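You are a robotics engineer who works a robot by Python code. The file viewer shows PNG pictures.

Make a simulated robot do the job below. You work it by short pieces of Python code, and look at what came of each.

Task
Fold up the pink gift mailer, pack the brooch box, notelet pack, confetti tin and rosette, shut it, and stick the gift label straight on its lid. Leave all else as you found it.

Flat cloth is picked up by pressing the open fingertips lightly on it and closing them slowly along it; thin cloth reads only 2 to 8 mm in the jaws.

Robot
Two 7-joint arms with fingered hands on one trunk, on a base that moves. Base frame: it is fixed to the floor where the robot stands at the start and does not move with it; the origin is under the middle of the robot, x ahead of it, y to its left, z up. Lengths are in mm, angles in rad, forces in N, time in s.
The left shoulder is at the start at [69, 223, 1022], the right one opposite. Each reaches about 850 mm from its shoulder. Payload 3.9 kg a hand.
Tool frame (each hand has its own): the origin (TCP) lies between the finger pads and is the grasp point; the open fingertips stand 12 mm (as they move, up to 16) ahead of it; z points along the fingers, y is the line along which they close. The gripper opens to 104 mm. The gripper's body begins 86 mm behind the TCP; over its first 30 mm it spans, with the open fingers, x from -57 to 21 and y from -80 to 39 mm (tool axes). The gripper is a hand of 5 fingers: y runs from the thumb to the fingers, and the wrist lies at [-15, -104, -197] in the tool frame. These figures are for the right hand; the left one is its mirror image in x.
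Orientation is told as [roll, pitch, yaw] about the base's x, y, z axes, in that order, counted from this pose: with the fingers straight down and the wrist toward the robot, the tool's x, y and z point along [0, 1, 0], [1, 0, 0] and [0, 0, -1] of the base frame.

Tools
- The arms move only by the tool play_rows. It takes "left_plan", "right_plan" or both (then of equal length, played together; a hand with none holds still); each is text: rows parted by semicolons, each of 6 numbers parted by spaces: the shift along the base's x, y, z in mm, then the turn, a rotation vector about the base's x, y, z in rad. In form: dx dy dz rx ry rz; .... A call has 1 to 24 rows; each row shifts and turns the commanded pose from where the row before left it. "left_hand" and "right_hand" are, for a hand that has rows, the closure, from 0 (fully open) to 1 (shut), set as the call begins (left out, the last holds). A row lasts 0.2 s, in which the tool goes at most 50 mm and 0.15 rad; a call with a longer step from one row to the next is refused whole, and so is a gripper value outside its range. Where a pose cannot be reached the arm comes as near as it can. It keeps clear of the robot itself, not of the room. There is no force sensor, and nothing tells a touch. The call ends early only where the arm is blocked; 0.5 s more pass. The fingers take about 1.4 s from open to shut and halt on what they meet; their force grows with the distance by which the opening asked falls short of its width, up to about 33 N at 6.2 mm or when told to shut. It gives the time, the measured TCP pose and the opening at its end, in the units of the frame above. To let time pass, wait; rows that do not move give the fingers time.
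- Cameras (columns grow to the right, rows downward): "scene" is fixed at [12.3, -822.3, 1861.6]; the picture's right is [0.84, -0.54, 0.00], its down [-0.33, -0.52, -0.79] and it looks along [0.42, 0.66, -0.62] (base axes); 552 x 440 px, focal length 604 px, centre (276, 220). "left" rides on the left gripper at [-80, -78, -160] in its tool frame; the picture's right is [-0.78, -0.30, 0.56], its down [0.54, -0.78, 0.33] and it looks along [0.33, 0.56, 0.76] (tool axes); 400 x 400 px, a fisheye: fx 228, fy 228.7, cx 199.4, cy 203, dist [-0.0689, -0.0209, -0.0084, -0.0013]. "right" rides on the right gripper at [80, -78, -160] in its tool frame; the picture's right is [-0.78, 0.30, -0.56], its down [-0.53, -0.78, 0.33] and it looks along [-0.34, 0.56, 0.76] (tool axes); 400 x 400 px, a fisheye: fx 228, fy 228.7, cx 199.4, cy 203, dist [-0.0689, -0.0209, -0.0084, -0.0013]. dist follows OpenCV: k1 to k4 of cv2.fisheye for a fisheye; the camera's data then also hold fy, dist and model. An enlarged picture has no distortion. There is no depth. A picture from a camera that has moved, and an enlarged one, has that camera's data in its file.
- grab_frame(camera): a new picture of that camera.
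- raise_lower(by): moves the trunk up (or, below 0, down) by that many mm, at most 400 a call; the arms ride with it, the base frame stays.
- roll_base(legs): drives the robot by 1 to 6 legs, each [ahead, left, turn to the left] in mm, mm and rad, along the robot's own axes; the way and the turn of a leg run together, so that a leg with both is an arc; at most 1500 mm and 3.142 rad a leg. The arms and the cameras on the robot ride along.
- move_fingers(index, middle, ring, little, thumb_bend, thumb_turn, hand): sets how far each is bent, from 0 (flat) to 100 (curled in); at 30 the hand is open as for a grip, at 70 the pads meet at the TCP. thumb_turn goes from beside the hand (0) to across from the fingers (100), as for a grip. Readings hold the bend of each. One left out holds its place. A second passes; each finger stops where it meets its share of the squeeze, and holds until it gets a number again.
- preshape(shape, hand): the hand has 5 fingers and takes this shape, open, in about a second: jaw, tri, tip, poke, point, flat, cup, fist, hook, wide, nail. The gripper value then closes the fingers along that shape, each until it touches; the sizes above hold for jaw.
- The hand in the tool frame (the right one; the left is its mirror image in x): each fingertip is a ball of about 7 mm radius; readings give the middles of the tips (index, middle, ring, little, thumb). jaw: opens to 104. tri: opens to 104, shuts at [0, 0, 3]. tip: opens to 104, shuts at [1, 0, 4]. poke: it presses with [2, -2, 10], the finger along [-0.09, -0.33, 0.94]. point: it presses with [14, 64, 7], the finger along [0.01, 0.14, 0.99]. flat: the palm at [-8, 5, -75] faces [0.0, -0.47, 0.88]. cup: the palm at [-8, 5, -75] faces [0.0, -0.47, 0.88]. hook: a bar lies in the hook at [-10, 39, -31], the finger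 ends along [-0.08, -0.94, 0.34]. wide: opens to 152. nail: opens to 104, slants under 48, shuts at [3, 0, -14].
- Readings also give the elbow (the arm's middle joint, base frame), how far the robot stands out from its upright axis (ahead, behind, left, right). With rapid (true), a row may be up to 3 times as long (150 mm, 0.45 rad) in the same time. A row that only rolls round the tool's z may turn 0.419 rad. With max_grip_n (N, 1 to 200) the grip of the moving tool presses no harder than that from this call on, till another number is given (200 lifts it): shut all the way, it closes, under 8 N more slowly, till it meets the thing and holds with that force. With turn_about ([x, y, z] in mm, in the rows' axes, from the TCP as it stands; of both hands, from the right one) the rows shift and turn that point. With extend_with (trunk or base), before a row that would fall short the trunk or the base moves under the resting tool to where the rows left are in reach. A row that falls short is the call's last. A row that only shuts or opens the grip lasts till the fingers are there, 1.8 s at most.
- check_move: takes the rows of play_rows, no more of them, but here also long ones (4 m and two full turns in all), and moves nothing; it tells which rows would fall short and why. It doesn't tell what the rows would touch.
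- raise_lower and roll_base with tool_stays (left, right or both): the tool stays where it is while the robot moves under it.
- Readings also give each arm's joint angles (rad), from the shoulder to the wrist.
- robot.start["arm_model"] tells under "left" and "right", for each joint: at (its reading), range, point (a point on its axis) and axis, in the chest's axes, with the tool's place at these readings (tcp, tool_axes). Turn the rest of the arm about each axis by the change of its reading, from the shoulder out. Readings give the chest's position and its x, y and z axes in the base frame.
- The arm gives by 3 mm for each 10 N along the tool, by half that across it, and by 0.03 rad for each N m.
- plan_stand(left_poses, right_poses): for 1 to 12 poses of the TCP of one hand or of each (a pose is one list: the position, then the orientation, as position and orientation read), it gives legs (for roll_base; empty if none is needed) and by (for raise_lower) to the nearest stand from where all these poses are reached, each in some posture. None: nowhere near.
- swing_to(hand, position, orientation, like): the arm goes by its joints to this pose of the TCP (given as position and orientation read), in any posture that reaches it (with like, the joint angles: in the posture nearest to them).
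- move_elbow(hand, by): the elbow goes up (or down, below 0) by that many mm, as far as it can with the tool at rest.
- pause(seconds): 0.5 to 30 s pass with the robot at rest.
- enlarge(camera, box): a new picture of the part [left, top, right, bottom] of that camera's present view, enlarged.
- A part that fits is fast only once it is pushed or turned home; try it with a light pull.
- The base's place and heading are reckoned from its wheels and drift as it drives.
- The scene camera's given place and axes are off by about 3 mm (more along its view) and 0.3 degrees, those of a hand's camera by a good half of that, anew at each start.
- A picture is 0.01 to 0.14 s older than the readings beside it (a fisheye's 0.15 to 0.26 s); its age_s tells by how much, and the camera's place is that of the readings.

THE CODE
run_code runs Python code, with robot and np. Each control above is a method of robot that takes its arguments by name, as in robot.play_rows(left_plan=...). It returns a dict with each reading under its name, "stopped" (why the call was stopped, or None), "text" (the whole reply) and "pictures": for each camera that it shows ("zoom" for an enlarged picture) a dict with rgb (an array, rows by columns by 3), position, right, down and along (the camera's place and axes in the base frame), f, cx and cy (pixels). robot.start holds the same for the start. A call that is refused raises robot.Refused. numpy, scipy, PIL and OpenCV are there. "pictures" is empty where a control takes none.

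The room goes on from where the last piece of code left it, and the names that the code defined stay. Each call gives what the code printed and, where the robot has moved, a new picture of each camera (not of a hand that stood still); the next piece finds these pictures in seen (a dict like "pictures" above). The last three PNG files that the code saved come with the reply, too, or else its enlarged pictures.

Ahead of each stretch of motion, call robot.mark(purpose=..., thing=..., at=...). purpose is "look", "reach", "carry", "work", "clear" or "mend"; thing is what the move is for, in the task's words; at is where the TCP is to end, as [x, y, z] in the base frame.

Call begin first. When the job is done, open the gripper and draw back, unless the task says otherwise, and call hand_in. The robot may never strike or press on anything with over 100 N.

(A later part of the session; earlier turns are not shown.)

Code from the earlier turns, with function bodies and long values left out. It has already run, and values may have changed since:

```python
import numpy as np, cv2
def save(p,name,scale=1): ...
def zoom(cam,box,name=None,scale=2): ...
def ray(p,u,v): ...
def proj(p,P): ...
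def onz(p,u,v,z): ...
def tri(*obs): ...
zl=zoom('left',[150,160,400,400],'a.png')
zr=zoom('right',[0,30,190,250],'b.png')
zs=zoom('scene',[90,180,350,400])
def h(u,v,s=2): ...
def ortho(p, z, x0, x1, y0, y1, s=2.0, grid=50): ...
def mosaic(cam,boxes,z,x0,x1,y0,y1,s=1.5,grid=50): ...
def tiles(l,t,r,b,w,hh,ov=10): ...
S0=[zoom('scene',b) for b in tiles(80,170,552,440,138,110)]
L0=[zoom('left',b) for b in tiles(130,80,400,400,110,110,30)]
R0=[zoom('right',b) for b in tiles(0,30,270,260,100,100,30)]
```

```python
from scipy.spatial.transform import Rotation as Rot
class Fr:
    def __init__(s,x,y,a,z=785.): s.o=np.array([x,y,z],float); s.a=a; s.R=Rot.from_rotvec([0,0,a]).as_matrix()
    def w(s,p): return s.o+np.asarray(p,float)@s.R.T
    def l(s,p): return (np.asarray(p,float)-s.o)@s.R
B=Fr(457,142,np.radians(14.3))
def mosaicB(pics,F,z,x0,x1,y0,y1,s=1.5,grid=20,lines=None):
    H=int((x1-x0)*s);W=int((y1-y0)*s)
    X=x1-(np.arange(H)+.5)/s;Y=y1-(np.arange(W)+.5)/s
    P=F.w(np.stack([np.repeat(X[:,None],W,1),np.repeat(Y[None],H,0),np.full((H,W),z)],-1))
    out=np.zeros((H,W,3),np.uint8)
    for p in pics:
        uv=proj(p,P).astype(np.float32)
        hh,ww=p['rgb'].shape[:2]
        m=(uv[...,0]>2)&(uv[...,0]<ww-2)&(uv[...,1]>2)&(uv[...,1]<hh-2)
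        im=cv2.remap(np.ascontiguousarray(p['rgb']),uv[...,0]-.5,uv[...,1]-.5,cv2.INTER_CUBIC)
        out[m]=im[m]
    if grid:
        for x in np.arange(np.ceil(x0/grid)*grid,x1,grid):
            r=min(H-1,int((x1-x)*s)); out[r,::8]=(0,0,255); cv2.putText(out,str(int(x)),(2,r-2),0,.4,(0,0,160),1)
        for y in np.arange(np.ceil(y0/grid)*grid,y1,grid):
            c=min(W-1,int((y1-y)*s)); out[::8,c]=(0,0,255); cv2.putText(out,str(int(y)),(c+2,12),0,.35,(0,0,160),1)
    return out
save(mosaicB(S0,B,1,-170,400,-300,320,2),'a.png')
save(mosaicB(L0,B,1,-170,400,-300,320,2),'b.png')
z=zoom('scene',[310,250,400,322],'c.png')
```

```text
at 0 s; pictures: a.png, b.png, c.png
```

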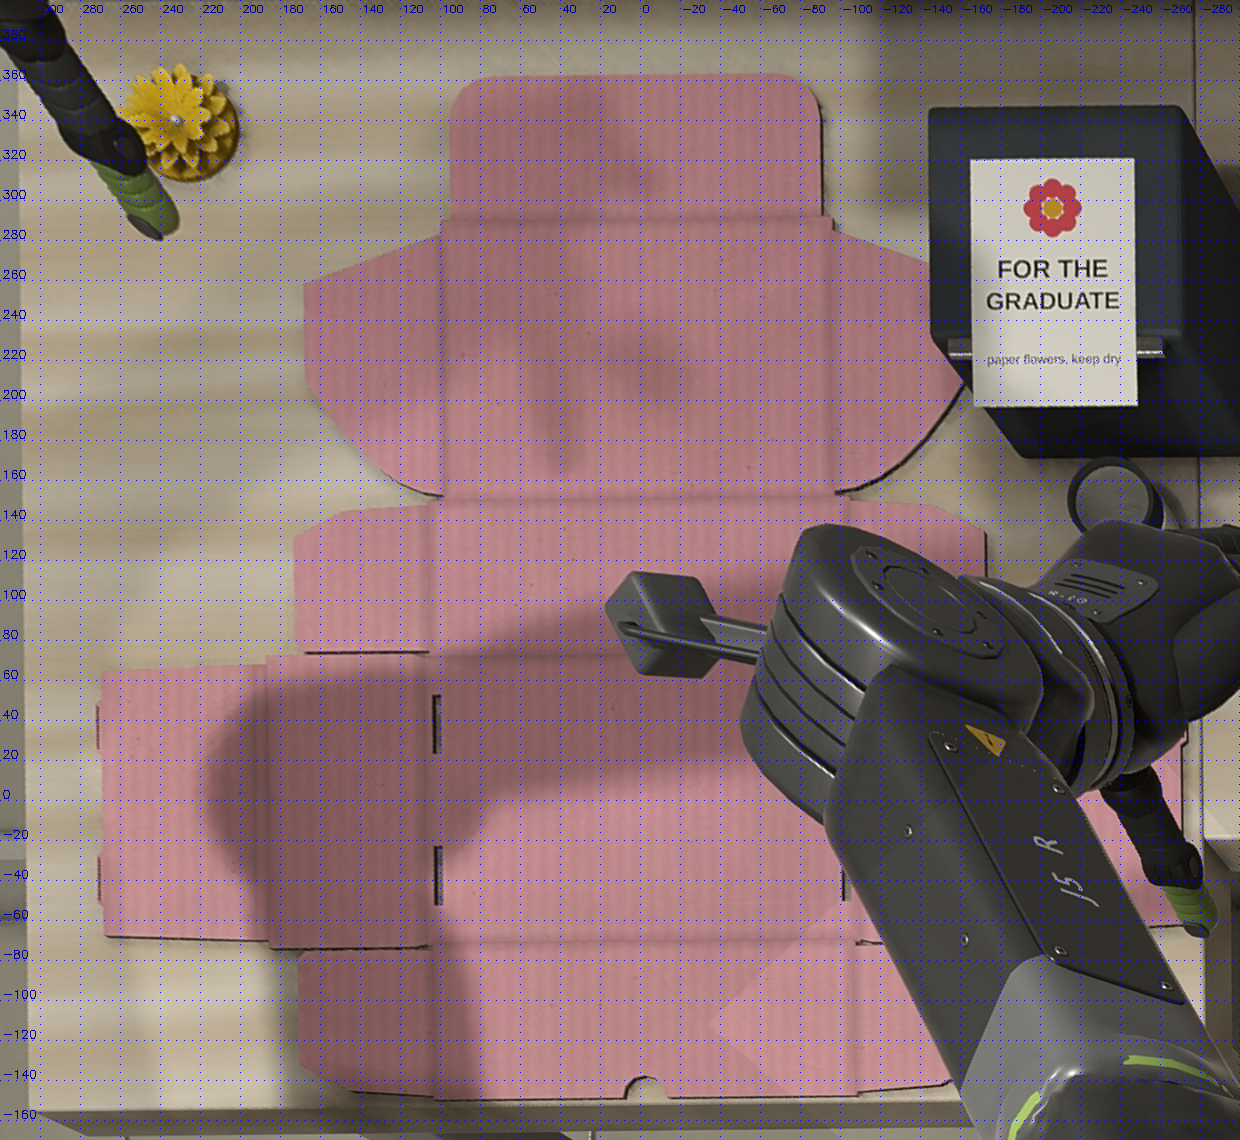

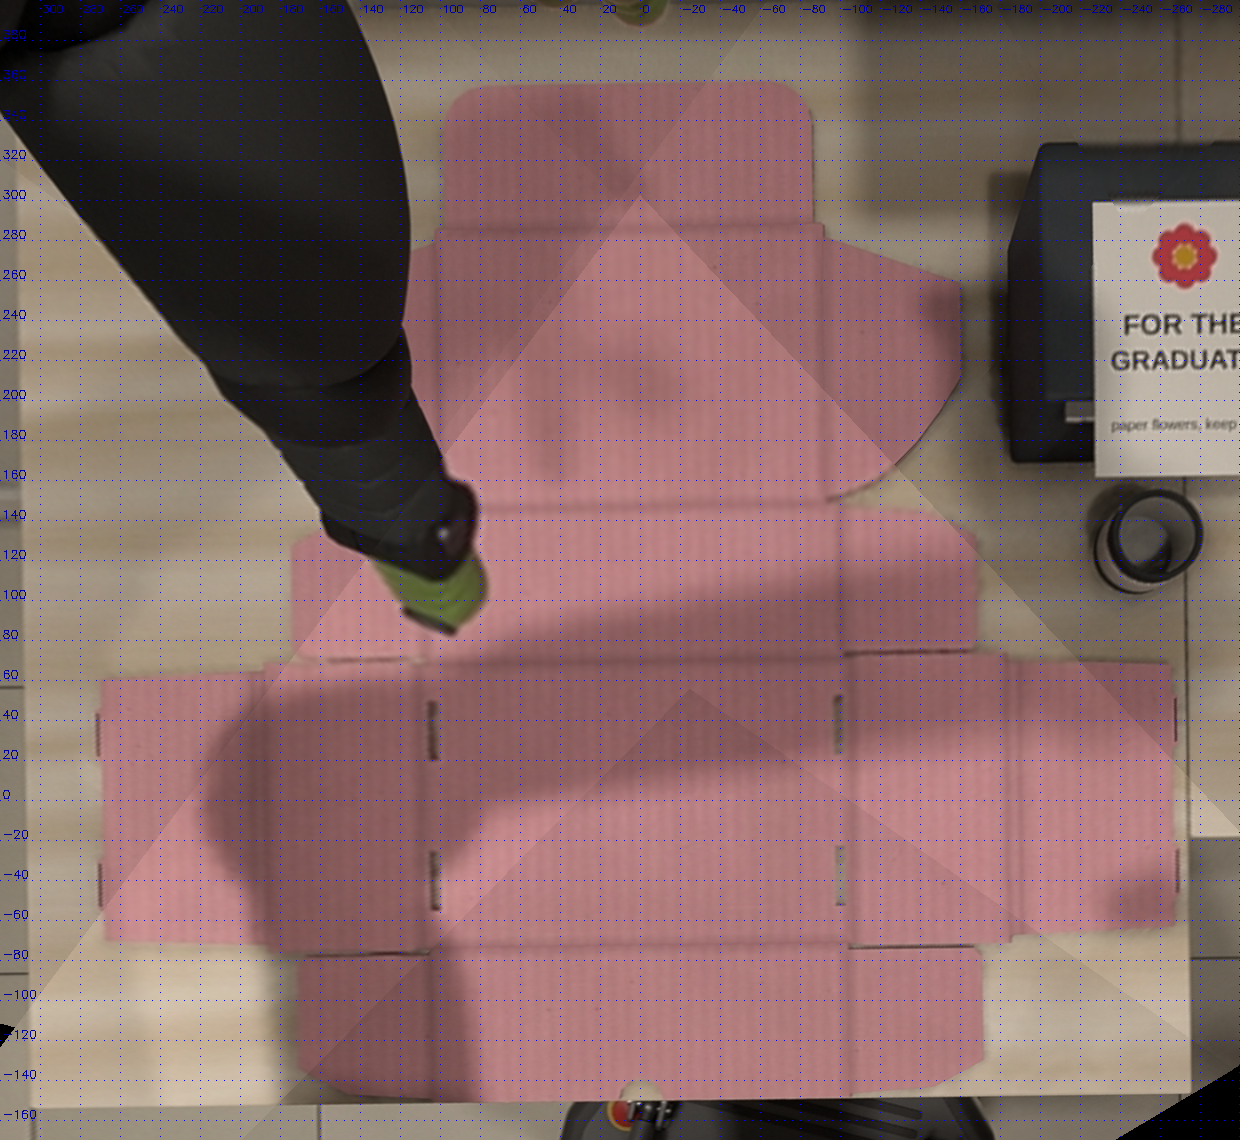

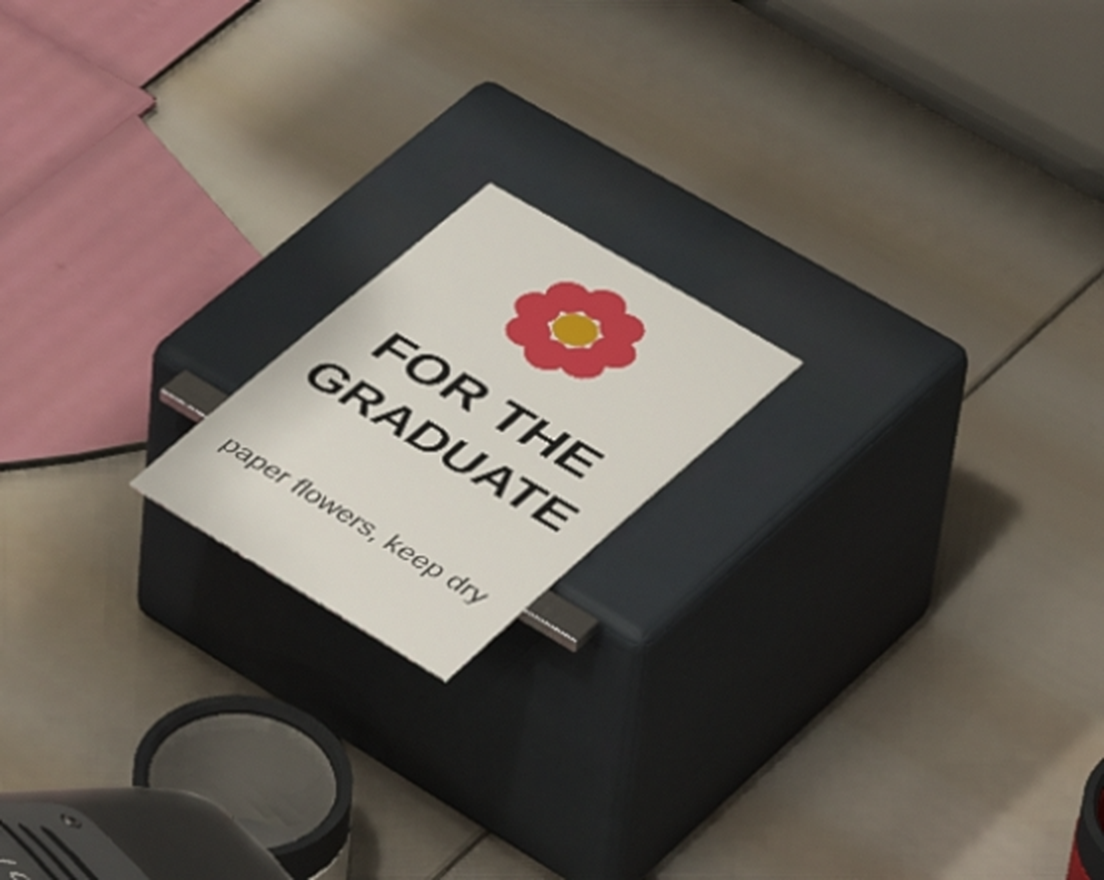

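```python
z=zoom('scene',[150,300,242,373],'a.png')
z=zoom('scene',[110,225,202,298],'b.png')
zsh=zoom('scene',[225,125,317,215],'c.png')
```

```text
at 0 s; pictures: a.png, b.png, c.png
```

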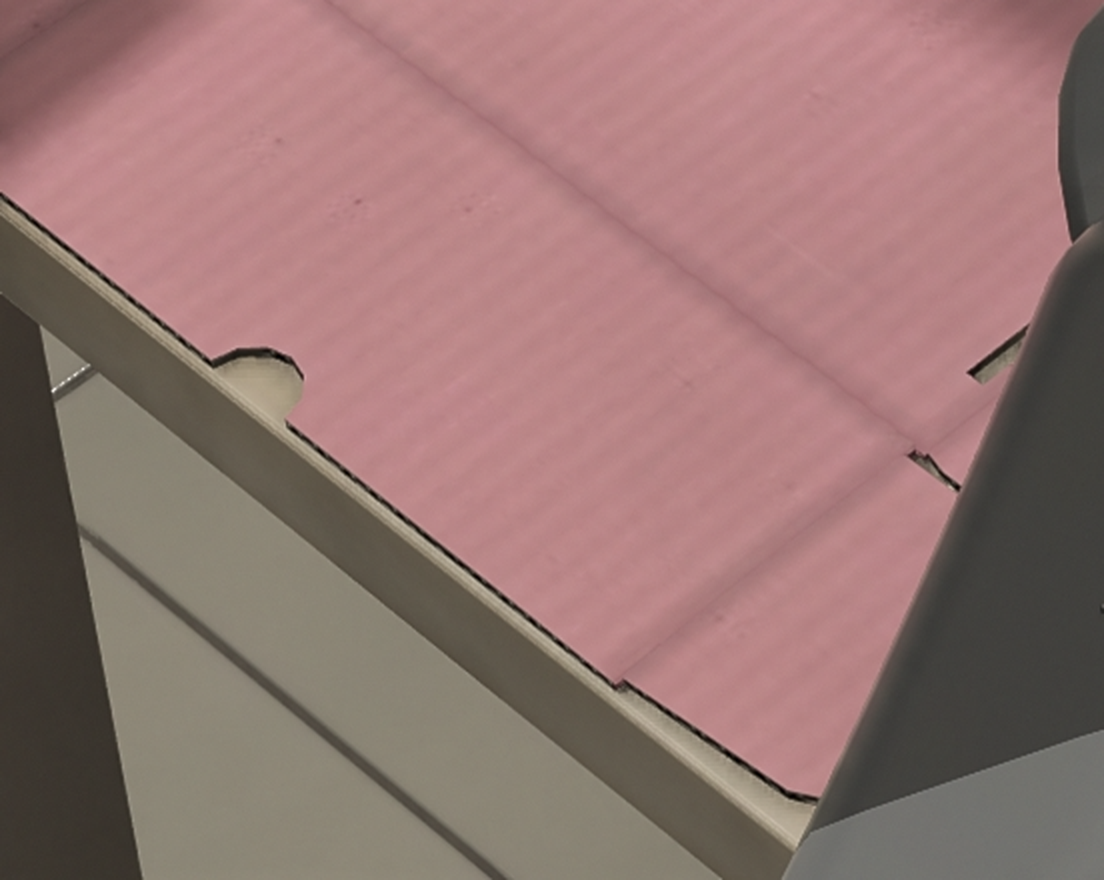

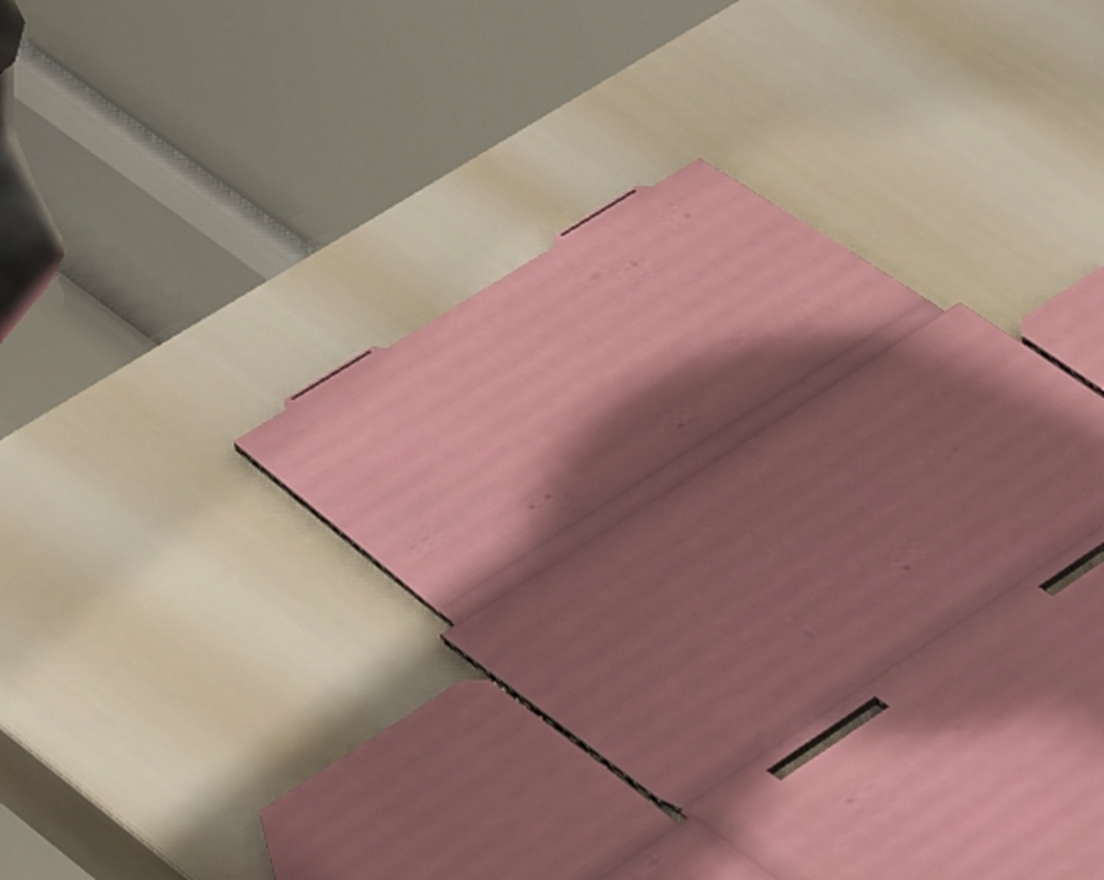

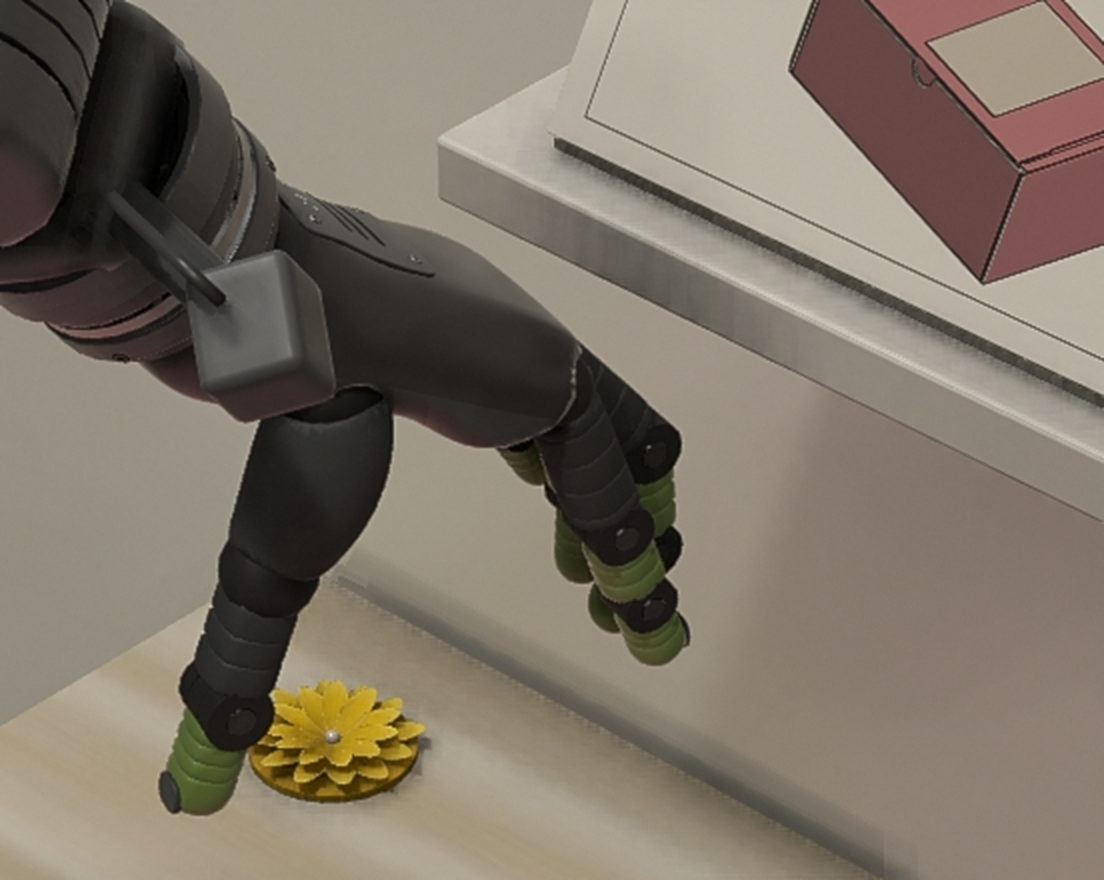

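```python
zl2=zoom('left',[20,120,260,360],'a.png')
zr2=zoom('right',[140,140,340,340],'b.png')
zr3=zoom('right',[190,0,320,100],'c.png')
```

```text
at 0 s; pictures: a.png, b.png, c.png
```

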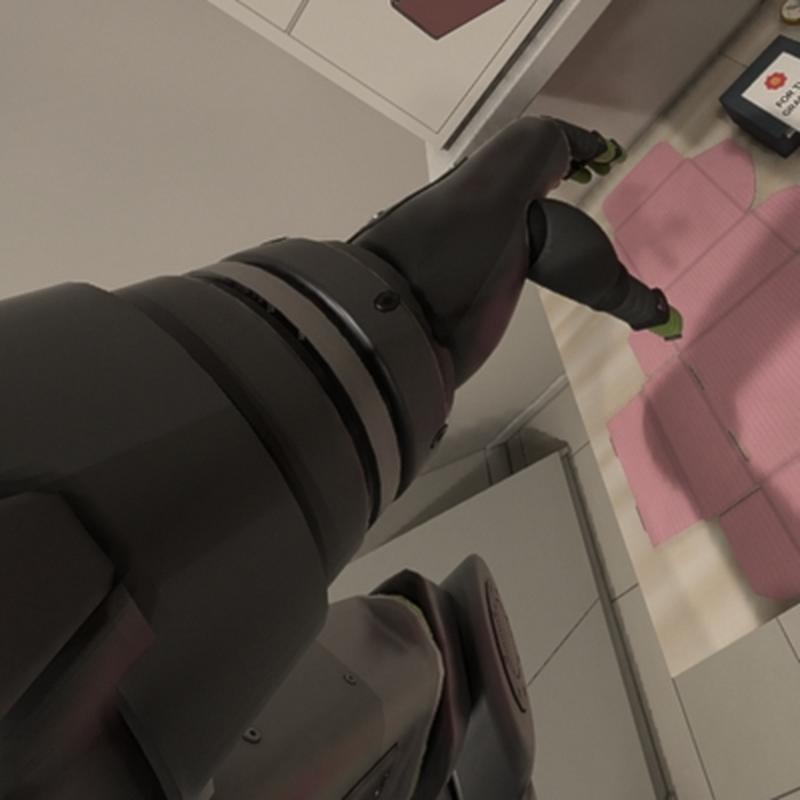

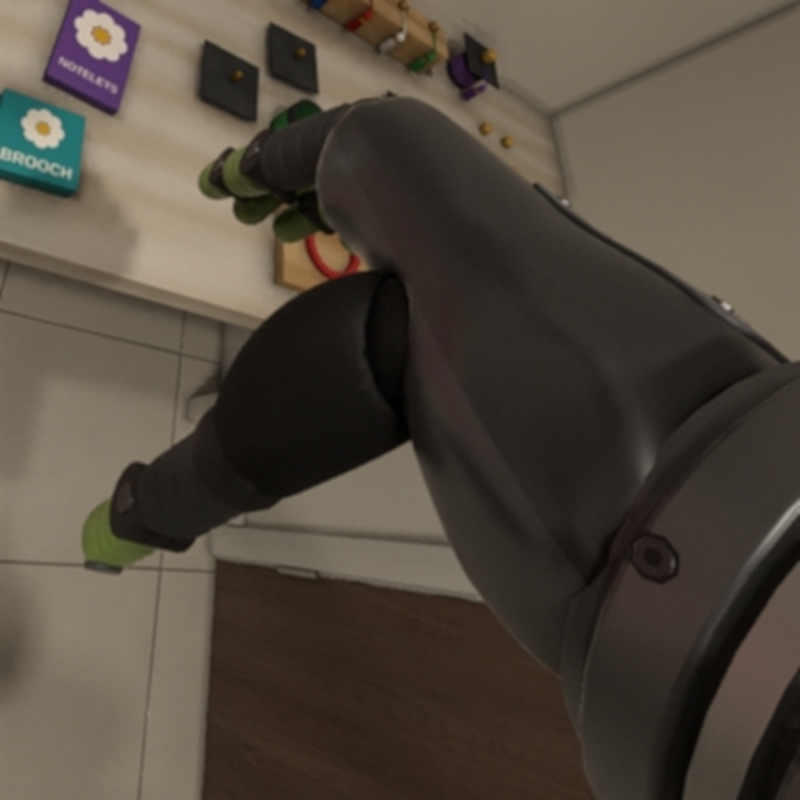

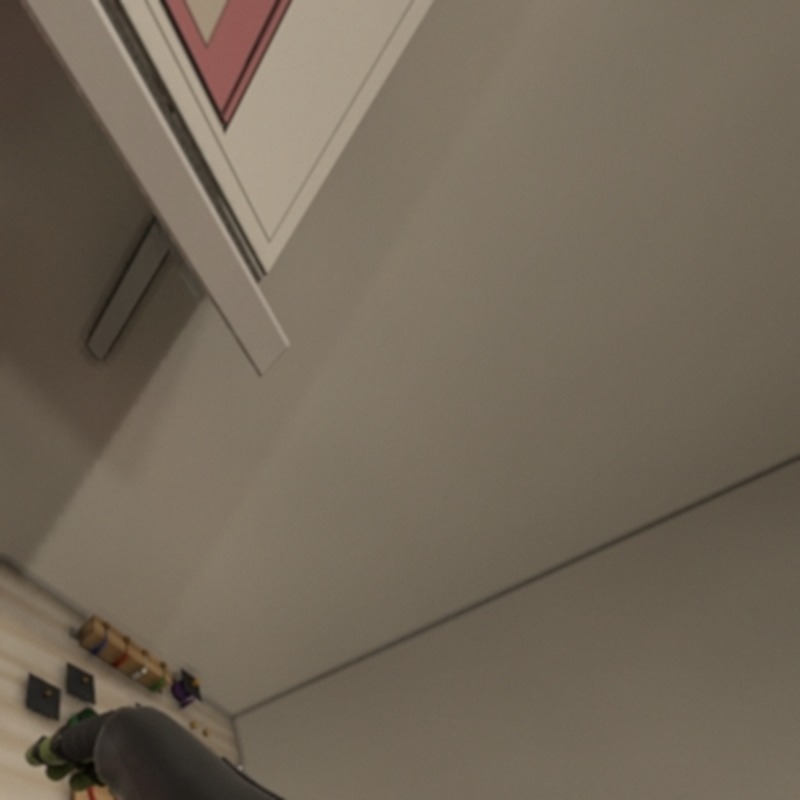

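```python
sc=robot.start['pictures']['scene']
# shelf corners
X,e=tri((zsh,*h(440,140)),(zl2,*h(428,147)));print('shelf left top',X,B.l(X),e)
X,e=tri((zsh,*h(555,137)),(zl2,*h(440,147)));print('board left',X,B.l(X),e)
zsr=zoom('scene',[410,170,502,243],'a.png')
zd_s=zoom('scene',[310,250,400,322]); zd_l=zoom('left',[260,105,360,205],'b.png'); zd_r=zoom('right',[70,45,160,135],'c.png')
```

```text
shelf left top [ 607.5  169.7 1172.3] [152.7 -10.4 387.3] [4.2, 4.2]
board left [ 659.   210.6 1141.4] [212.7  16.6 356.4] [1.8, 1.8]
at 0 s; pictures: a.png, b.png, c.png
```

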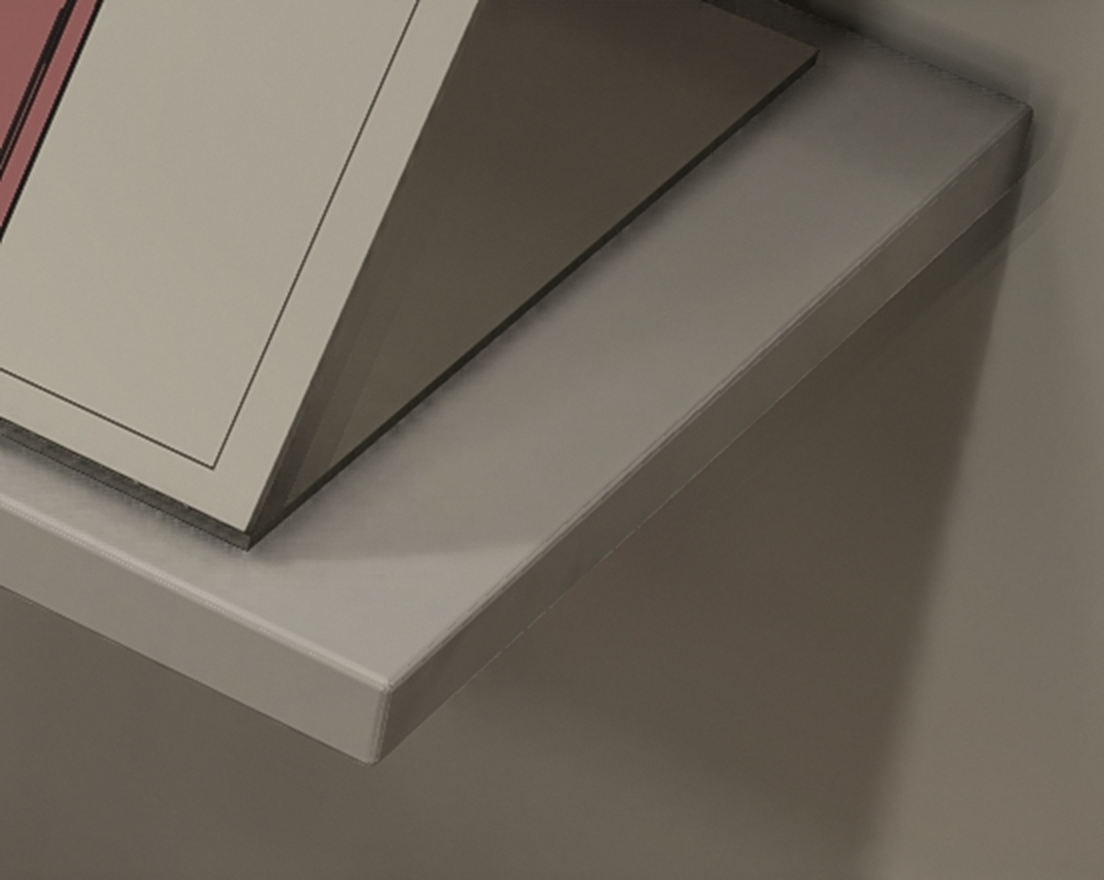

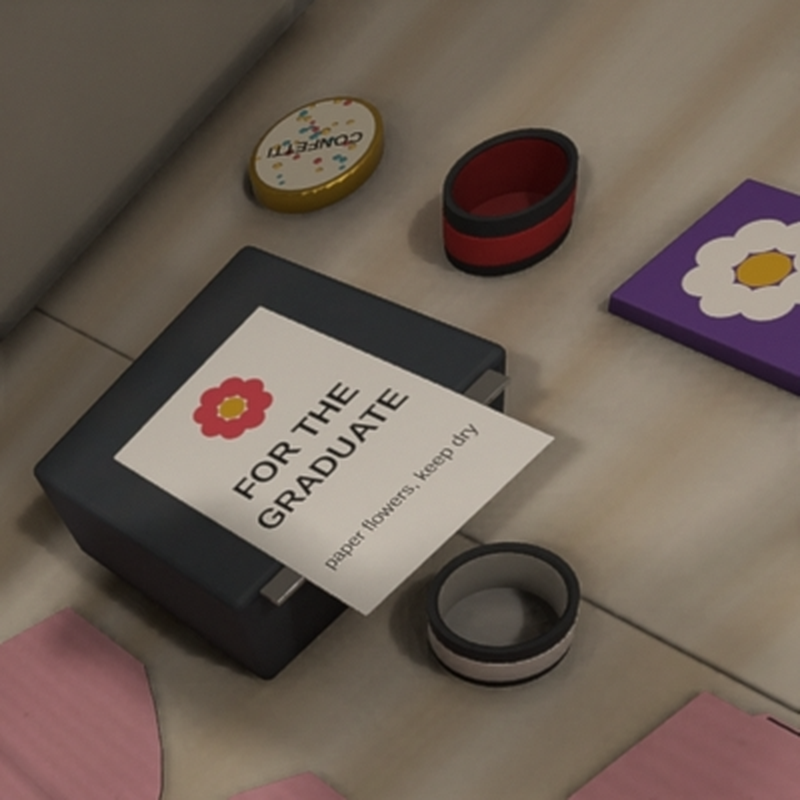

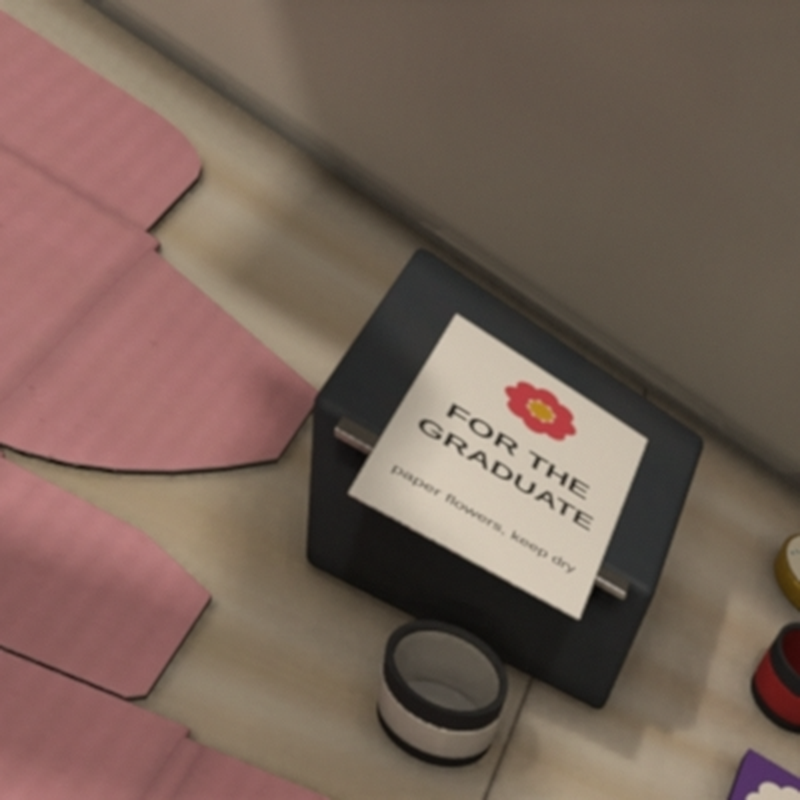

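```python
def T(name,*obs):
    X,e=tri(*[(p,u/2,v/2) for p,u,v in obs]); print(name,'world',X,'box',B.l(X),e); return X
T('shelf R top',(zsr,388,686),(zr3,290,345))
T('shelf R bot',(zsr,376,764),(zr3,261,375))
T('board R',(zsr,247,530),(zr3,270,272))
LB=[T('label FL',(zd_s,130,485),(zd_l,364,616),(zd_r,348,493)),
T('label FR',(zd_s,446,682),(zd_l,554,438),(zd_r,580,619)),
T('label BR',(zd_s,804,361),(zd_l,261,306),(zd_r,648,440)),
T('label BL',(zd_s,491,183),(zd_l,114,458),(zd_r,457,314))]
T('bar L',(zd_s,160,392),(zd_l,279,604),(zd_r,335,430))
T('disp BL',(zd_s,487,83),(zd_l,35,470),(zd_r,420,250))
T('disp FL bottom',(zd_s,140,610),(zd_l,270,678),(zd_r,308,562))
T('cup',(zd_s,243,780),(zd_l,503,600),(zd_r,445,672))
for p,u,v in [(zsh,440,140)]:
    for z in (1120,1135,1150): print(B.l(onz(p,u/2,v/2,z)))
```

```text
shelf R top world [ 760.3 -239.4 1140.2] box [ 199.7 -444.5  355.2] [0.8, 0.8]
shelf R bot world [ 762.2 -238.8 1123.2] box [ 201.7 -444.4  338.2] [1.0, 1.0]
board R world [ 763.  -203.2 1147.1] box [ 211.3 -410.1  362.1] [1.2, 1.2]
label FL world [643.4 -24.3 853. ] box [ 139.6 -207.2   68. ] [3.2, 1.3, 2.9]
label FR world [663.1 -98.7 853.6] box [ 140.2 -284.2   68.6] [2.5, 1.3, 2.2]
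label BR world [774.3 -68.9 854.1] box [ 255.4 -282.8   69.1] [2.6, 1.9, 2.8]
label BL world [754.7   5.4 853.6] box [ 254.7 -205.9   68.6] [2.9, 1.8, 3.0]
bar L world [663.1  -6.9 853.2] box [ 162.9 -195.2   68.2] [3.3, 1.5, 2.9]
disp BL world [774.7  32.1 850.8] box [ 280.7 -185.    65.8] [3.1, 2.0, 3.5]
disp FL bottom world [669.8   3.  781. ] box [ 171.9 -187.3   -4. ] [3.1, 1.3, 3.5]
cup world [640.3 -67.9 811.4] box [ 125.8 -248.6   26.4] [3.8, 1.5, 3.5]
[217.5  58.2 335. ]
[199.5  40.4 350. ]
[181.6  22.5 365. ]
at 0 s; pictures: none, as the robot has not moved
```

```python
lib=r'''
import numpy as np, cv2
from scipy.spatial.transform import Rotation as Rot
D=71.5; W=107.5; WE=105.7; H=78.3; LID=139.5; WL=98.; TK=72.; SO=79.; ST=6.; SI=76.
def Rv(v): return Rot.from_rotvec(v).as_matrix()
def hinge(p,ax,deg):
    R=Rv(np.array(ax,float)*np.radians(deg)); p=np.array(p,float)
    M=np.eye(4);M[:3,:3]=R;M[:3,3]=p-R@p;return M
def app(M,P):
    P=np.asarray(P,float)
    if P.shape[-1]==2: P=np.concatenate([P,np.zeros(P.shape[:-1]+(1,))],-1)
    return P@M[:3,:3].T+M[:3,3]
def panels(a):
    g=lambda k:a.get(k,0.)
    out={}
    I=hinge([a.get('edge',0),0,0],[0,-1,0],g('tilt'))
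    out['base']=(I,[(-D,-W),(D,-W),(D,W),(-D,W)])
    F=I@hinge([-D,0,0],[0,1,0],g('front')); K=I@hinge([D,0,0],[0,-1,0],g('back'))
    out['front']=(F,[(-D,-WE),(-D,WE),(-D-H,WE),(-D-H,11),(-D-H+8,8),(-D-H+11,0),(-D-H+8,-8),(-D-H,-11),(-D-H,-WE)])
    out['back']=(K,[(D,-WE),(D,WE),(D+H,WE),(D+H,-WE)])
    Ld=K@hinge([D+H,0,0],[0,-1,0],g('lid')); u0=D+H;u1=u0+LID
    out['lid']=(Ld,[(u0,-WL),(u0,WL),(u1,WL),(u1,-WL)])
    out['tuck']=(Ld@hinge([u1,0,0],[0,-1,0],g('tuck')),[(u1,-93),(u1,93),(u1+TK-18,93),(u1+TK-5,87),(u1+TK,74),(u1+TK,-74),(u1+TK-5,-87),(u1+TK-18,-93)])
    for s,n in ((1,'L'),(-1,'R')):
        m=lambda P:[(u,s*v) for u,v in P]
        out['ef'+n]=(F@hinge([0,s*WE,0],[s,0,0],g('ef'+n)),m([(-D-2.5,WE),(-D-3.5,WE+62),(-D-8,WE+67),(-D-60,WE+67),(-D-73,WE+43),(-D-76,WE)]))
        out['eb'+n]=(K@hinge([0,s*WE,0],[s,0,0],g('eb'+n)),m([(D+2.5,WE),(D+3.5,WE+62),(D+8,WE+67),(D+60,WE+67),(D+73,WE+43),(D+76,WE)]))
        out['w'+n]=(Ld@hinge([0,s*WL,0],[s,0,0],g('w'+n)),m([(u0+2,WL),(u0+6,WL+16),(u0+16,WL+31),(u0+36,WL+51),(u0+58,WL+67),(u0+108,WL+67),(u1-7,WL)]))
        O=I@hinge([0,s*W,0],[s,0,0],g('s'+n)); out['s'+n]=(O,m([(-D-1.5,W),(D+1.5,W),(D+1.5,W+SO),(-D-1.5,W+SO)]))
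        S=O@hinge([0,s*(W+SO),0],[s,0,0],g('i'+n)/2); v1=W+SO+ST
        In=S@hinge([0,s*v1,0],[s,0,0],g('i'+n)/2); v2=v1+SI
        out['i'+n]=(In,m([(-69,v1),(69,v1),(66,v2),(51,v2),(50,v2+3),(25,v2+3),(24,v2),(-24,v2),(-25,v2+3),(-50,v2+3),(-51,v2),(-66,v2)]))
        for t in (1,-1): out['slot'+n+str(t)]=(I,m([(t*23,100),(t*52,100),(t*52,104),(t*23,104)]))
    return {k:app(M,P) for k,(M,P) in out.items()}
'''
open('boxlib.py','w').write(lib); exec(lib)
def overlay(p,F,a,scale=2,pts=None,col=(0,255,0),only=None):
    im=cv2.resize(np.ascontiguousarray(p['rgb']),None,fx=scale,fy=scale,interpolation=cv2.INTER_CUBIC)
    for k,P in panels(a).items():
        if only and k not in only: continue
        Q=np.concatenate([np.linspace(P[i],P[(i+1)%len(P)],8) for i in range(len(P))])
        uv=proj(p,F.w(Q))*scale
        if np.abs(uv).max()>2e4: continue
        cv2.polylines(im,[np.round(uv*8).astype(np.int32)],False,col,1,cv2.LINE_AA,3)
    if pts is not None:
        for q in proj(p,np.array(pts))*scale: cv2.circle(im,(int(q[0]),int(q[1])),3,(255,255,0),-1)
    return im
B=Fr(457,141,np.radians(14.9),786)
save(overlay(zs,B,{}),'a.png'); save(overlay(zl,B,{},3),'b.png'); save(overlay(zr,B,{},3),'c.png')
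```

```text
at 0 s; pictures: a.png, b.png, c.png
```

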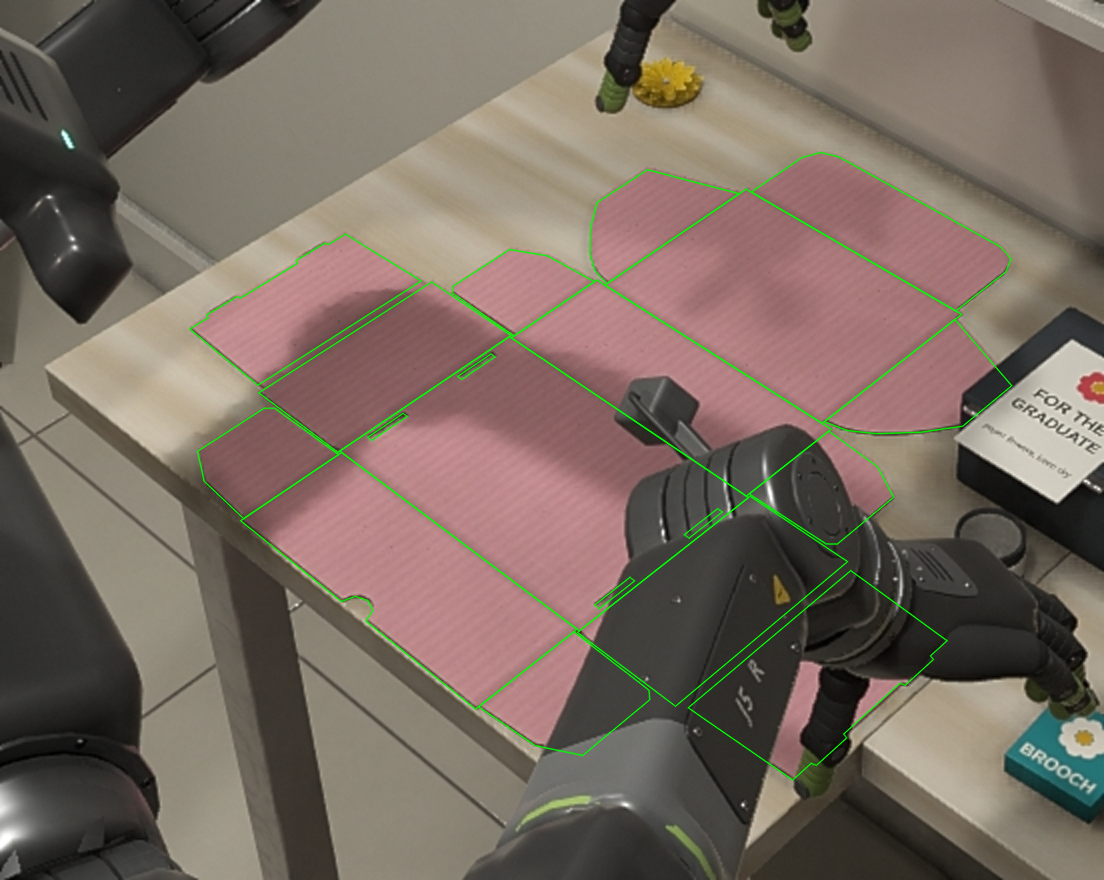

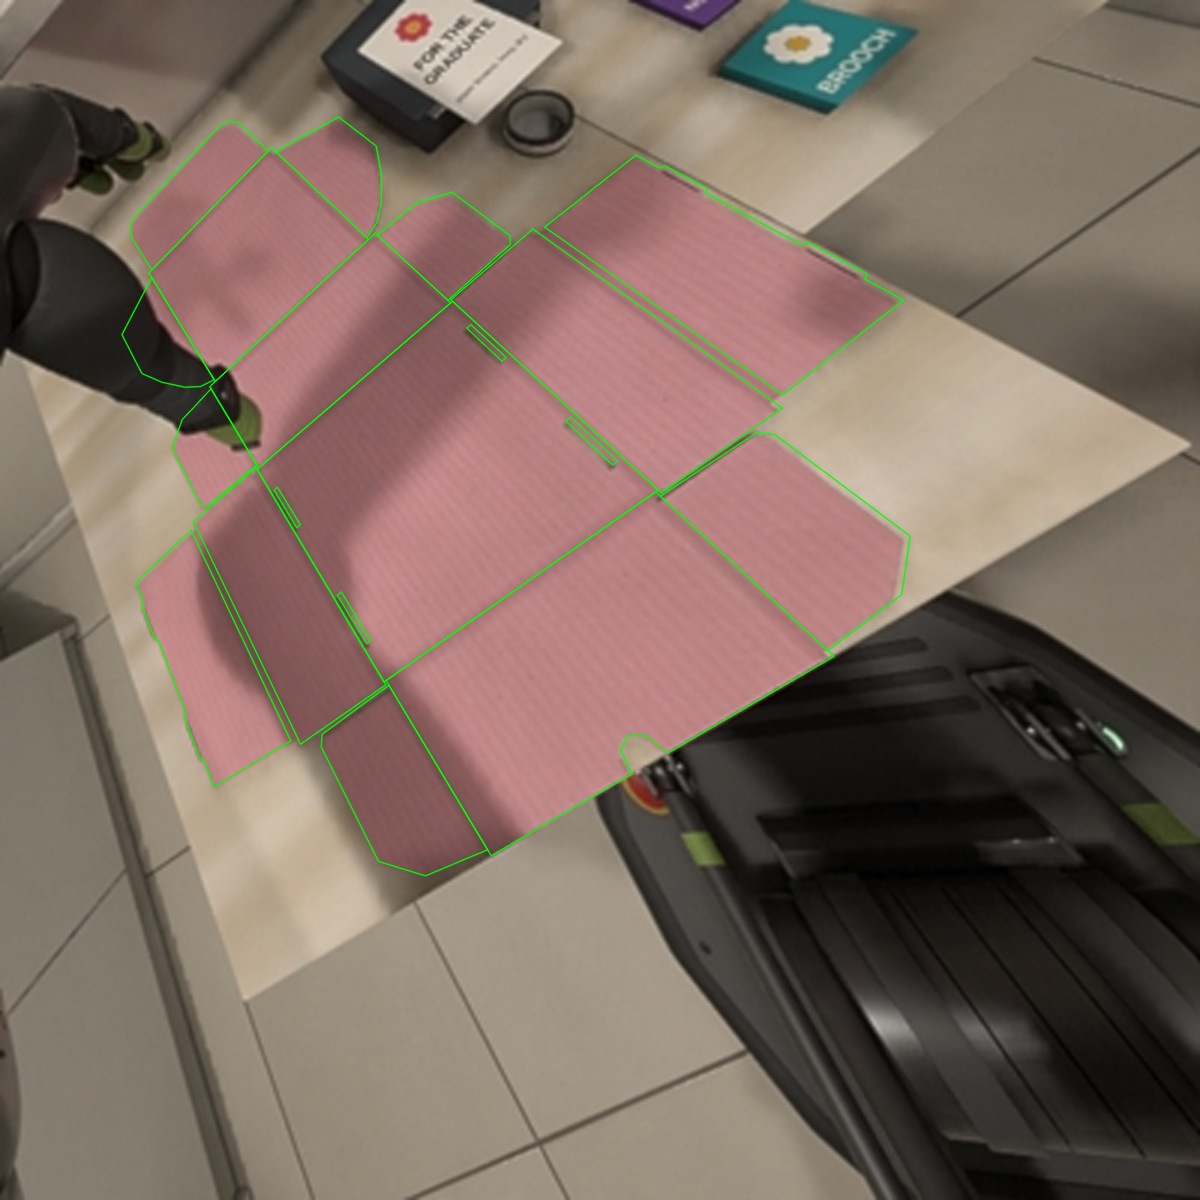

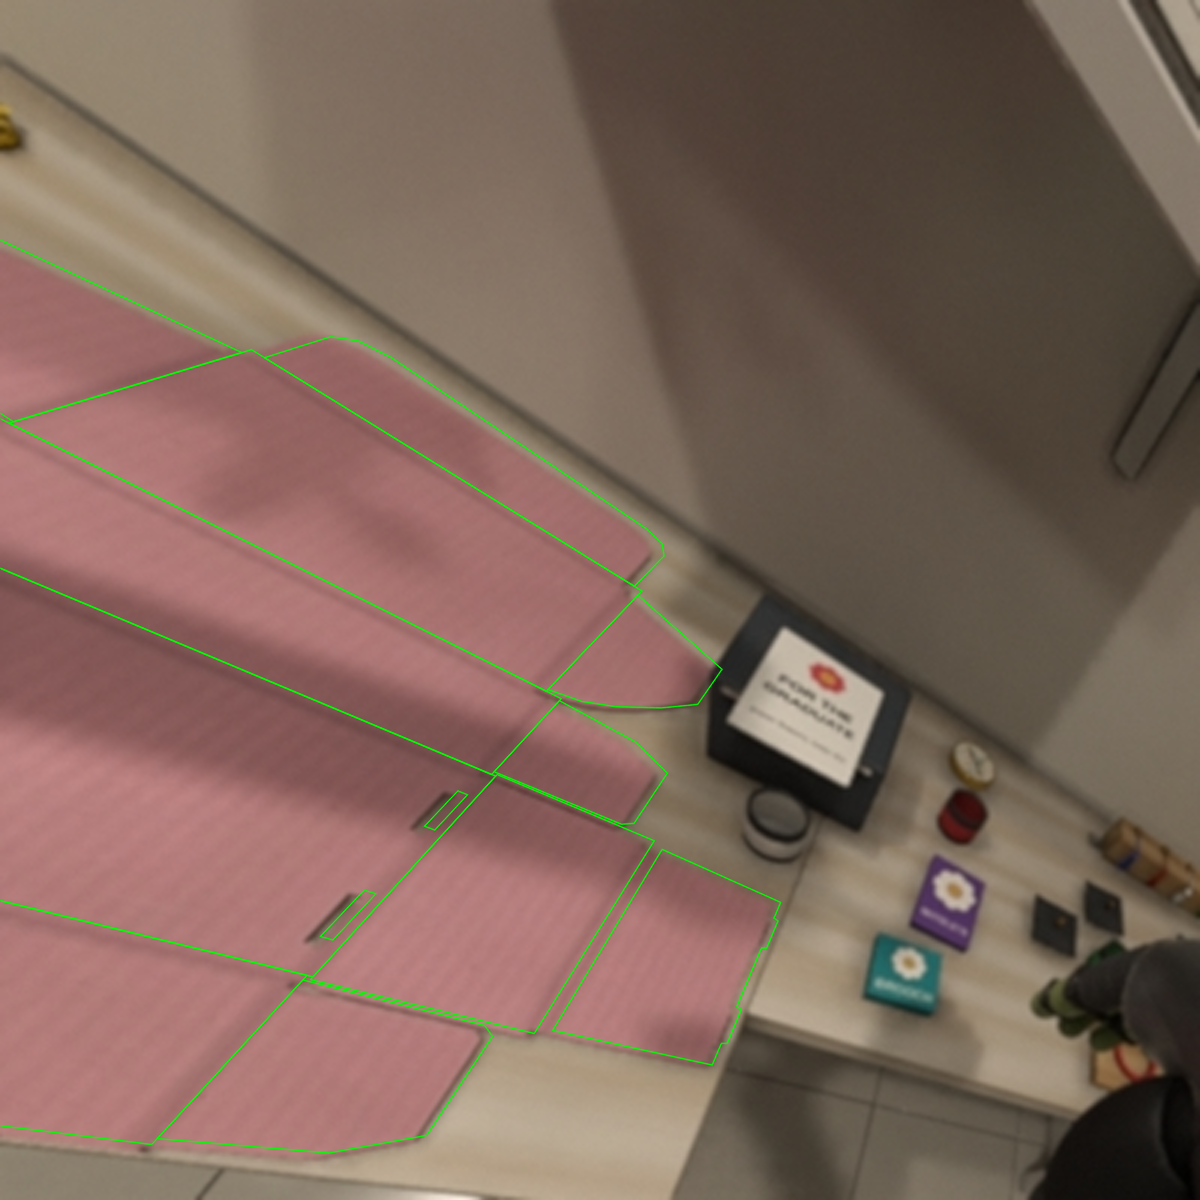

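```python
from scipy.optimize import least_squares
obsL=[((322,231),(37.5,-102)),((393,296),(-37.5,-102)),((191,340),(37.5,102)),((235,415),(-37.5,102)),((440,332),(-73,-106.5)),((181,102),(289.3,-98)),((248,160),(151,-98)),((597,203),(-66,-268.5)),((422,107),(66,-268.5)),((143,526),(-66,268.5)),((91,393),(66,268.5)),((550,437),(-149.8,-105.7))]
obsR=[((289,541),(37.5,-102)),((221,612),(-37.5,-102)),((197,657),(-73,-106.5)),((415,392),(289.3,-98)),((360,461),(151,-98)),((474,709),(-66,-268.5)),((515,601),(66,-268.5)),((96,766),(-149.8,-105.7)),((155,235),(289.3,98))]
mp=[m for _,m in obsL]+[(289.3,98)]
obsS=[(tuple(proj(zs,B.w([*m,0]))*2),m) for m in mp]
def corr(p,c):
    q=dict(p); A=np.stack([p['right'],p['down'],p['along']],1)
    q['position']=np.array(p['position'])+A@c[:3]; A2=A@Rv(c[3:6])
    q['right'],q['down'],q['along']=A2.T; return q
lab=[[(zd_s,130,485),(zd_l,364,616),(zd_r,348,493)],[(zd_s,446,682),(zd_l,554,438),(zd_r,580,619)],[(zd_s,804,361),(zd_l,261,306),(zd_r,648,440)],[(zd_s,491,183),(zd_l,114,458),(zd_r,457,314)]]
def res(x):
    F=Fr(x[0],x[1],x[2],x[3]); s=x[4]; cs=[x[5:11],x[11:17],x[17:23]]; r=[]
    for p,ob,c,sg in ((zs,obsS,cs[0],1.5),(zl,obsL,cs[1],1.5),(zr,obsR,cs[2],1.5)):
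        q=corr(p,c)
        for uv,m in ob: r+=list((proj(q,F.w([m[0]*s,m[1]*s,0]))*2-uv)/sg)
    for i,o in enumerate(lab):
        for (p,u,v),c in zip(o,cs): r+=list((proj(corr(p,c),x[23+3*i:26+3*i])*2-(u,v))/2.)
    r+=list(cs[0][:3]/[3,3,5])+list(cs[0][3:]/.005)
    for c in cs[1:]: r+=list(c[:3]/[1.7,1.7,2.8])+list(c[3:]/.004)
    return np.array(r)
x0=np.r_[457,141,B.a,786,1,np.zeros(18),np.array(LB).ravel()]
s=least_squares(res,x0,x_scale=np.r_[1,1,.003,1,.003,([1]*3+[.003]*3)*3,np.ones(12)])
x=s.x; sd=np.sqrt(np.diag(np.linalg.inv(s.jac.T@s.jac)))
np.set_printoptions(precision=4); print(x[:5],np.degrees(x[2]),sd[:5]); print(x[5:23].reshape(3,6)); np.set_printoptions(precision=1); print(s.fun); print(x[23:].reshape(4,3))
CAL={'scene':x[5:11].copy(),'left':x[11:17].copy(),'right':x[17:23].copy()}
```

```text
[454.5193 143.8157   0.2651 781.8161   1.0009] 15.18782829491469 [1.8441 2.08   0.0024 2.9118 0.0049]
[[ 0.7325  0.7361  1.5968 -0.0008 -0.0031 -0.0026]
 [-0.7664  0.2375  0.2687 -0.0008  0.0005 -0.0011]
 [ 0.4139  0.5564  0.0619 -0.0014  0.0018  0.0048]]
[ 0.  -0.1  0.1 -0.1 -0.  -0.   0.1  0.   0.2 -0.1 -0.3 -0.2 -0.1 -0.2  0.2 -0.2 -0.  -0.2  0.   0.1 -0.1  0.   0.3 -0.  -0.3 -0.1  0.5 -0.1 -0.4 -0.1  0.3
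  0.1  0.6 -1.1 -1.6 -0.6 -0.5 -0.6 -2.5  1.1  0.   0.  -0.6 -0.1  0.6  0.5  0.2 -1.5  1.6  1.   0.5  0.8  2.6  0.3  0.3 -1.   3.1  1.4 -2.3  0.2 -3.   1.
 -0.3  0.5 -0.8  0.5 -0.5 -0.9 -0.4  0.1 -0.3 -0.   0.7 -0.1  0.3  0.1  0.3  0.3 -0.3 -0.5  0.1  0.3  0.1  0.1 -0.1 -0.6 -0.  -0.  -0.  -0.1 -0.1  0.1  0.2
  0.2  0.3 -0.2 -0.6 -0.5 -0.5  0.1  0.1 -0.2  0.1 -0.3  0.2  0.3  0.  -0.4  0.4  1.2]
[[642.7 -24.4 853. ]
 [661.8 -98.8 853.9]
 [772.2 -69.2 855.4]
 [752.8   4.9 854.7]]
at 0 s; pictures: none, as the robot has not moved
```

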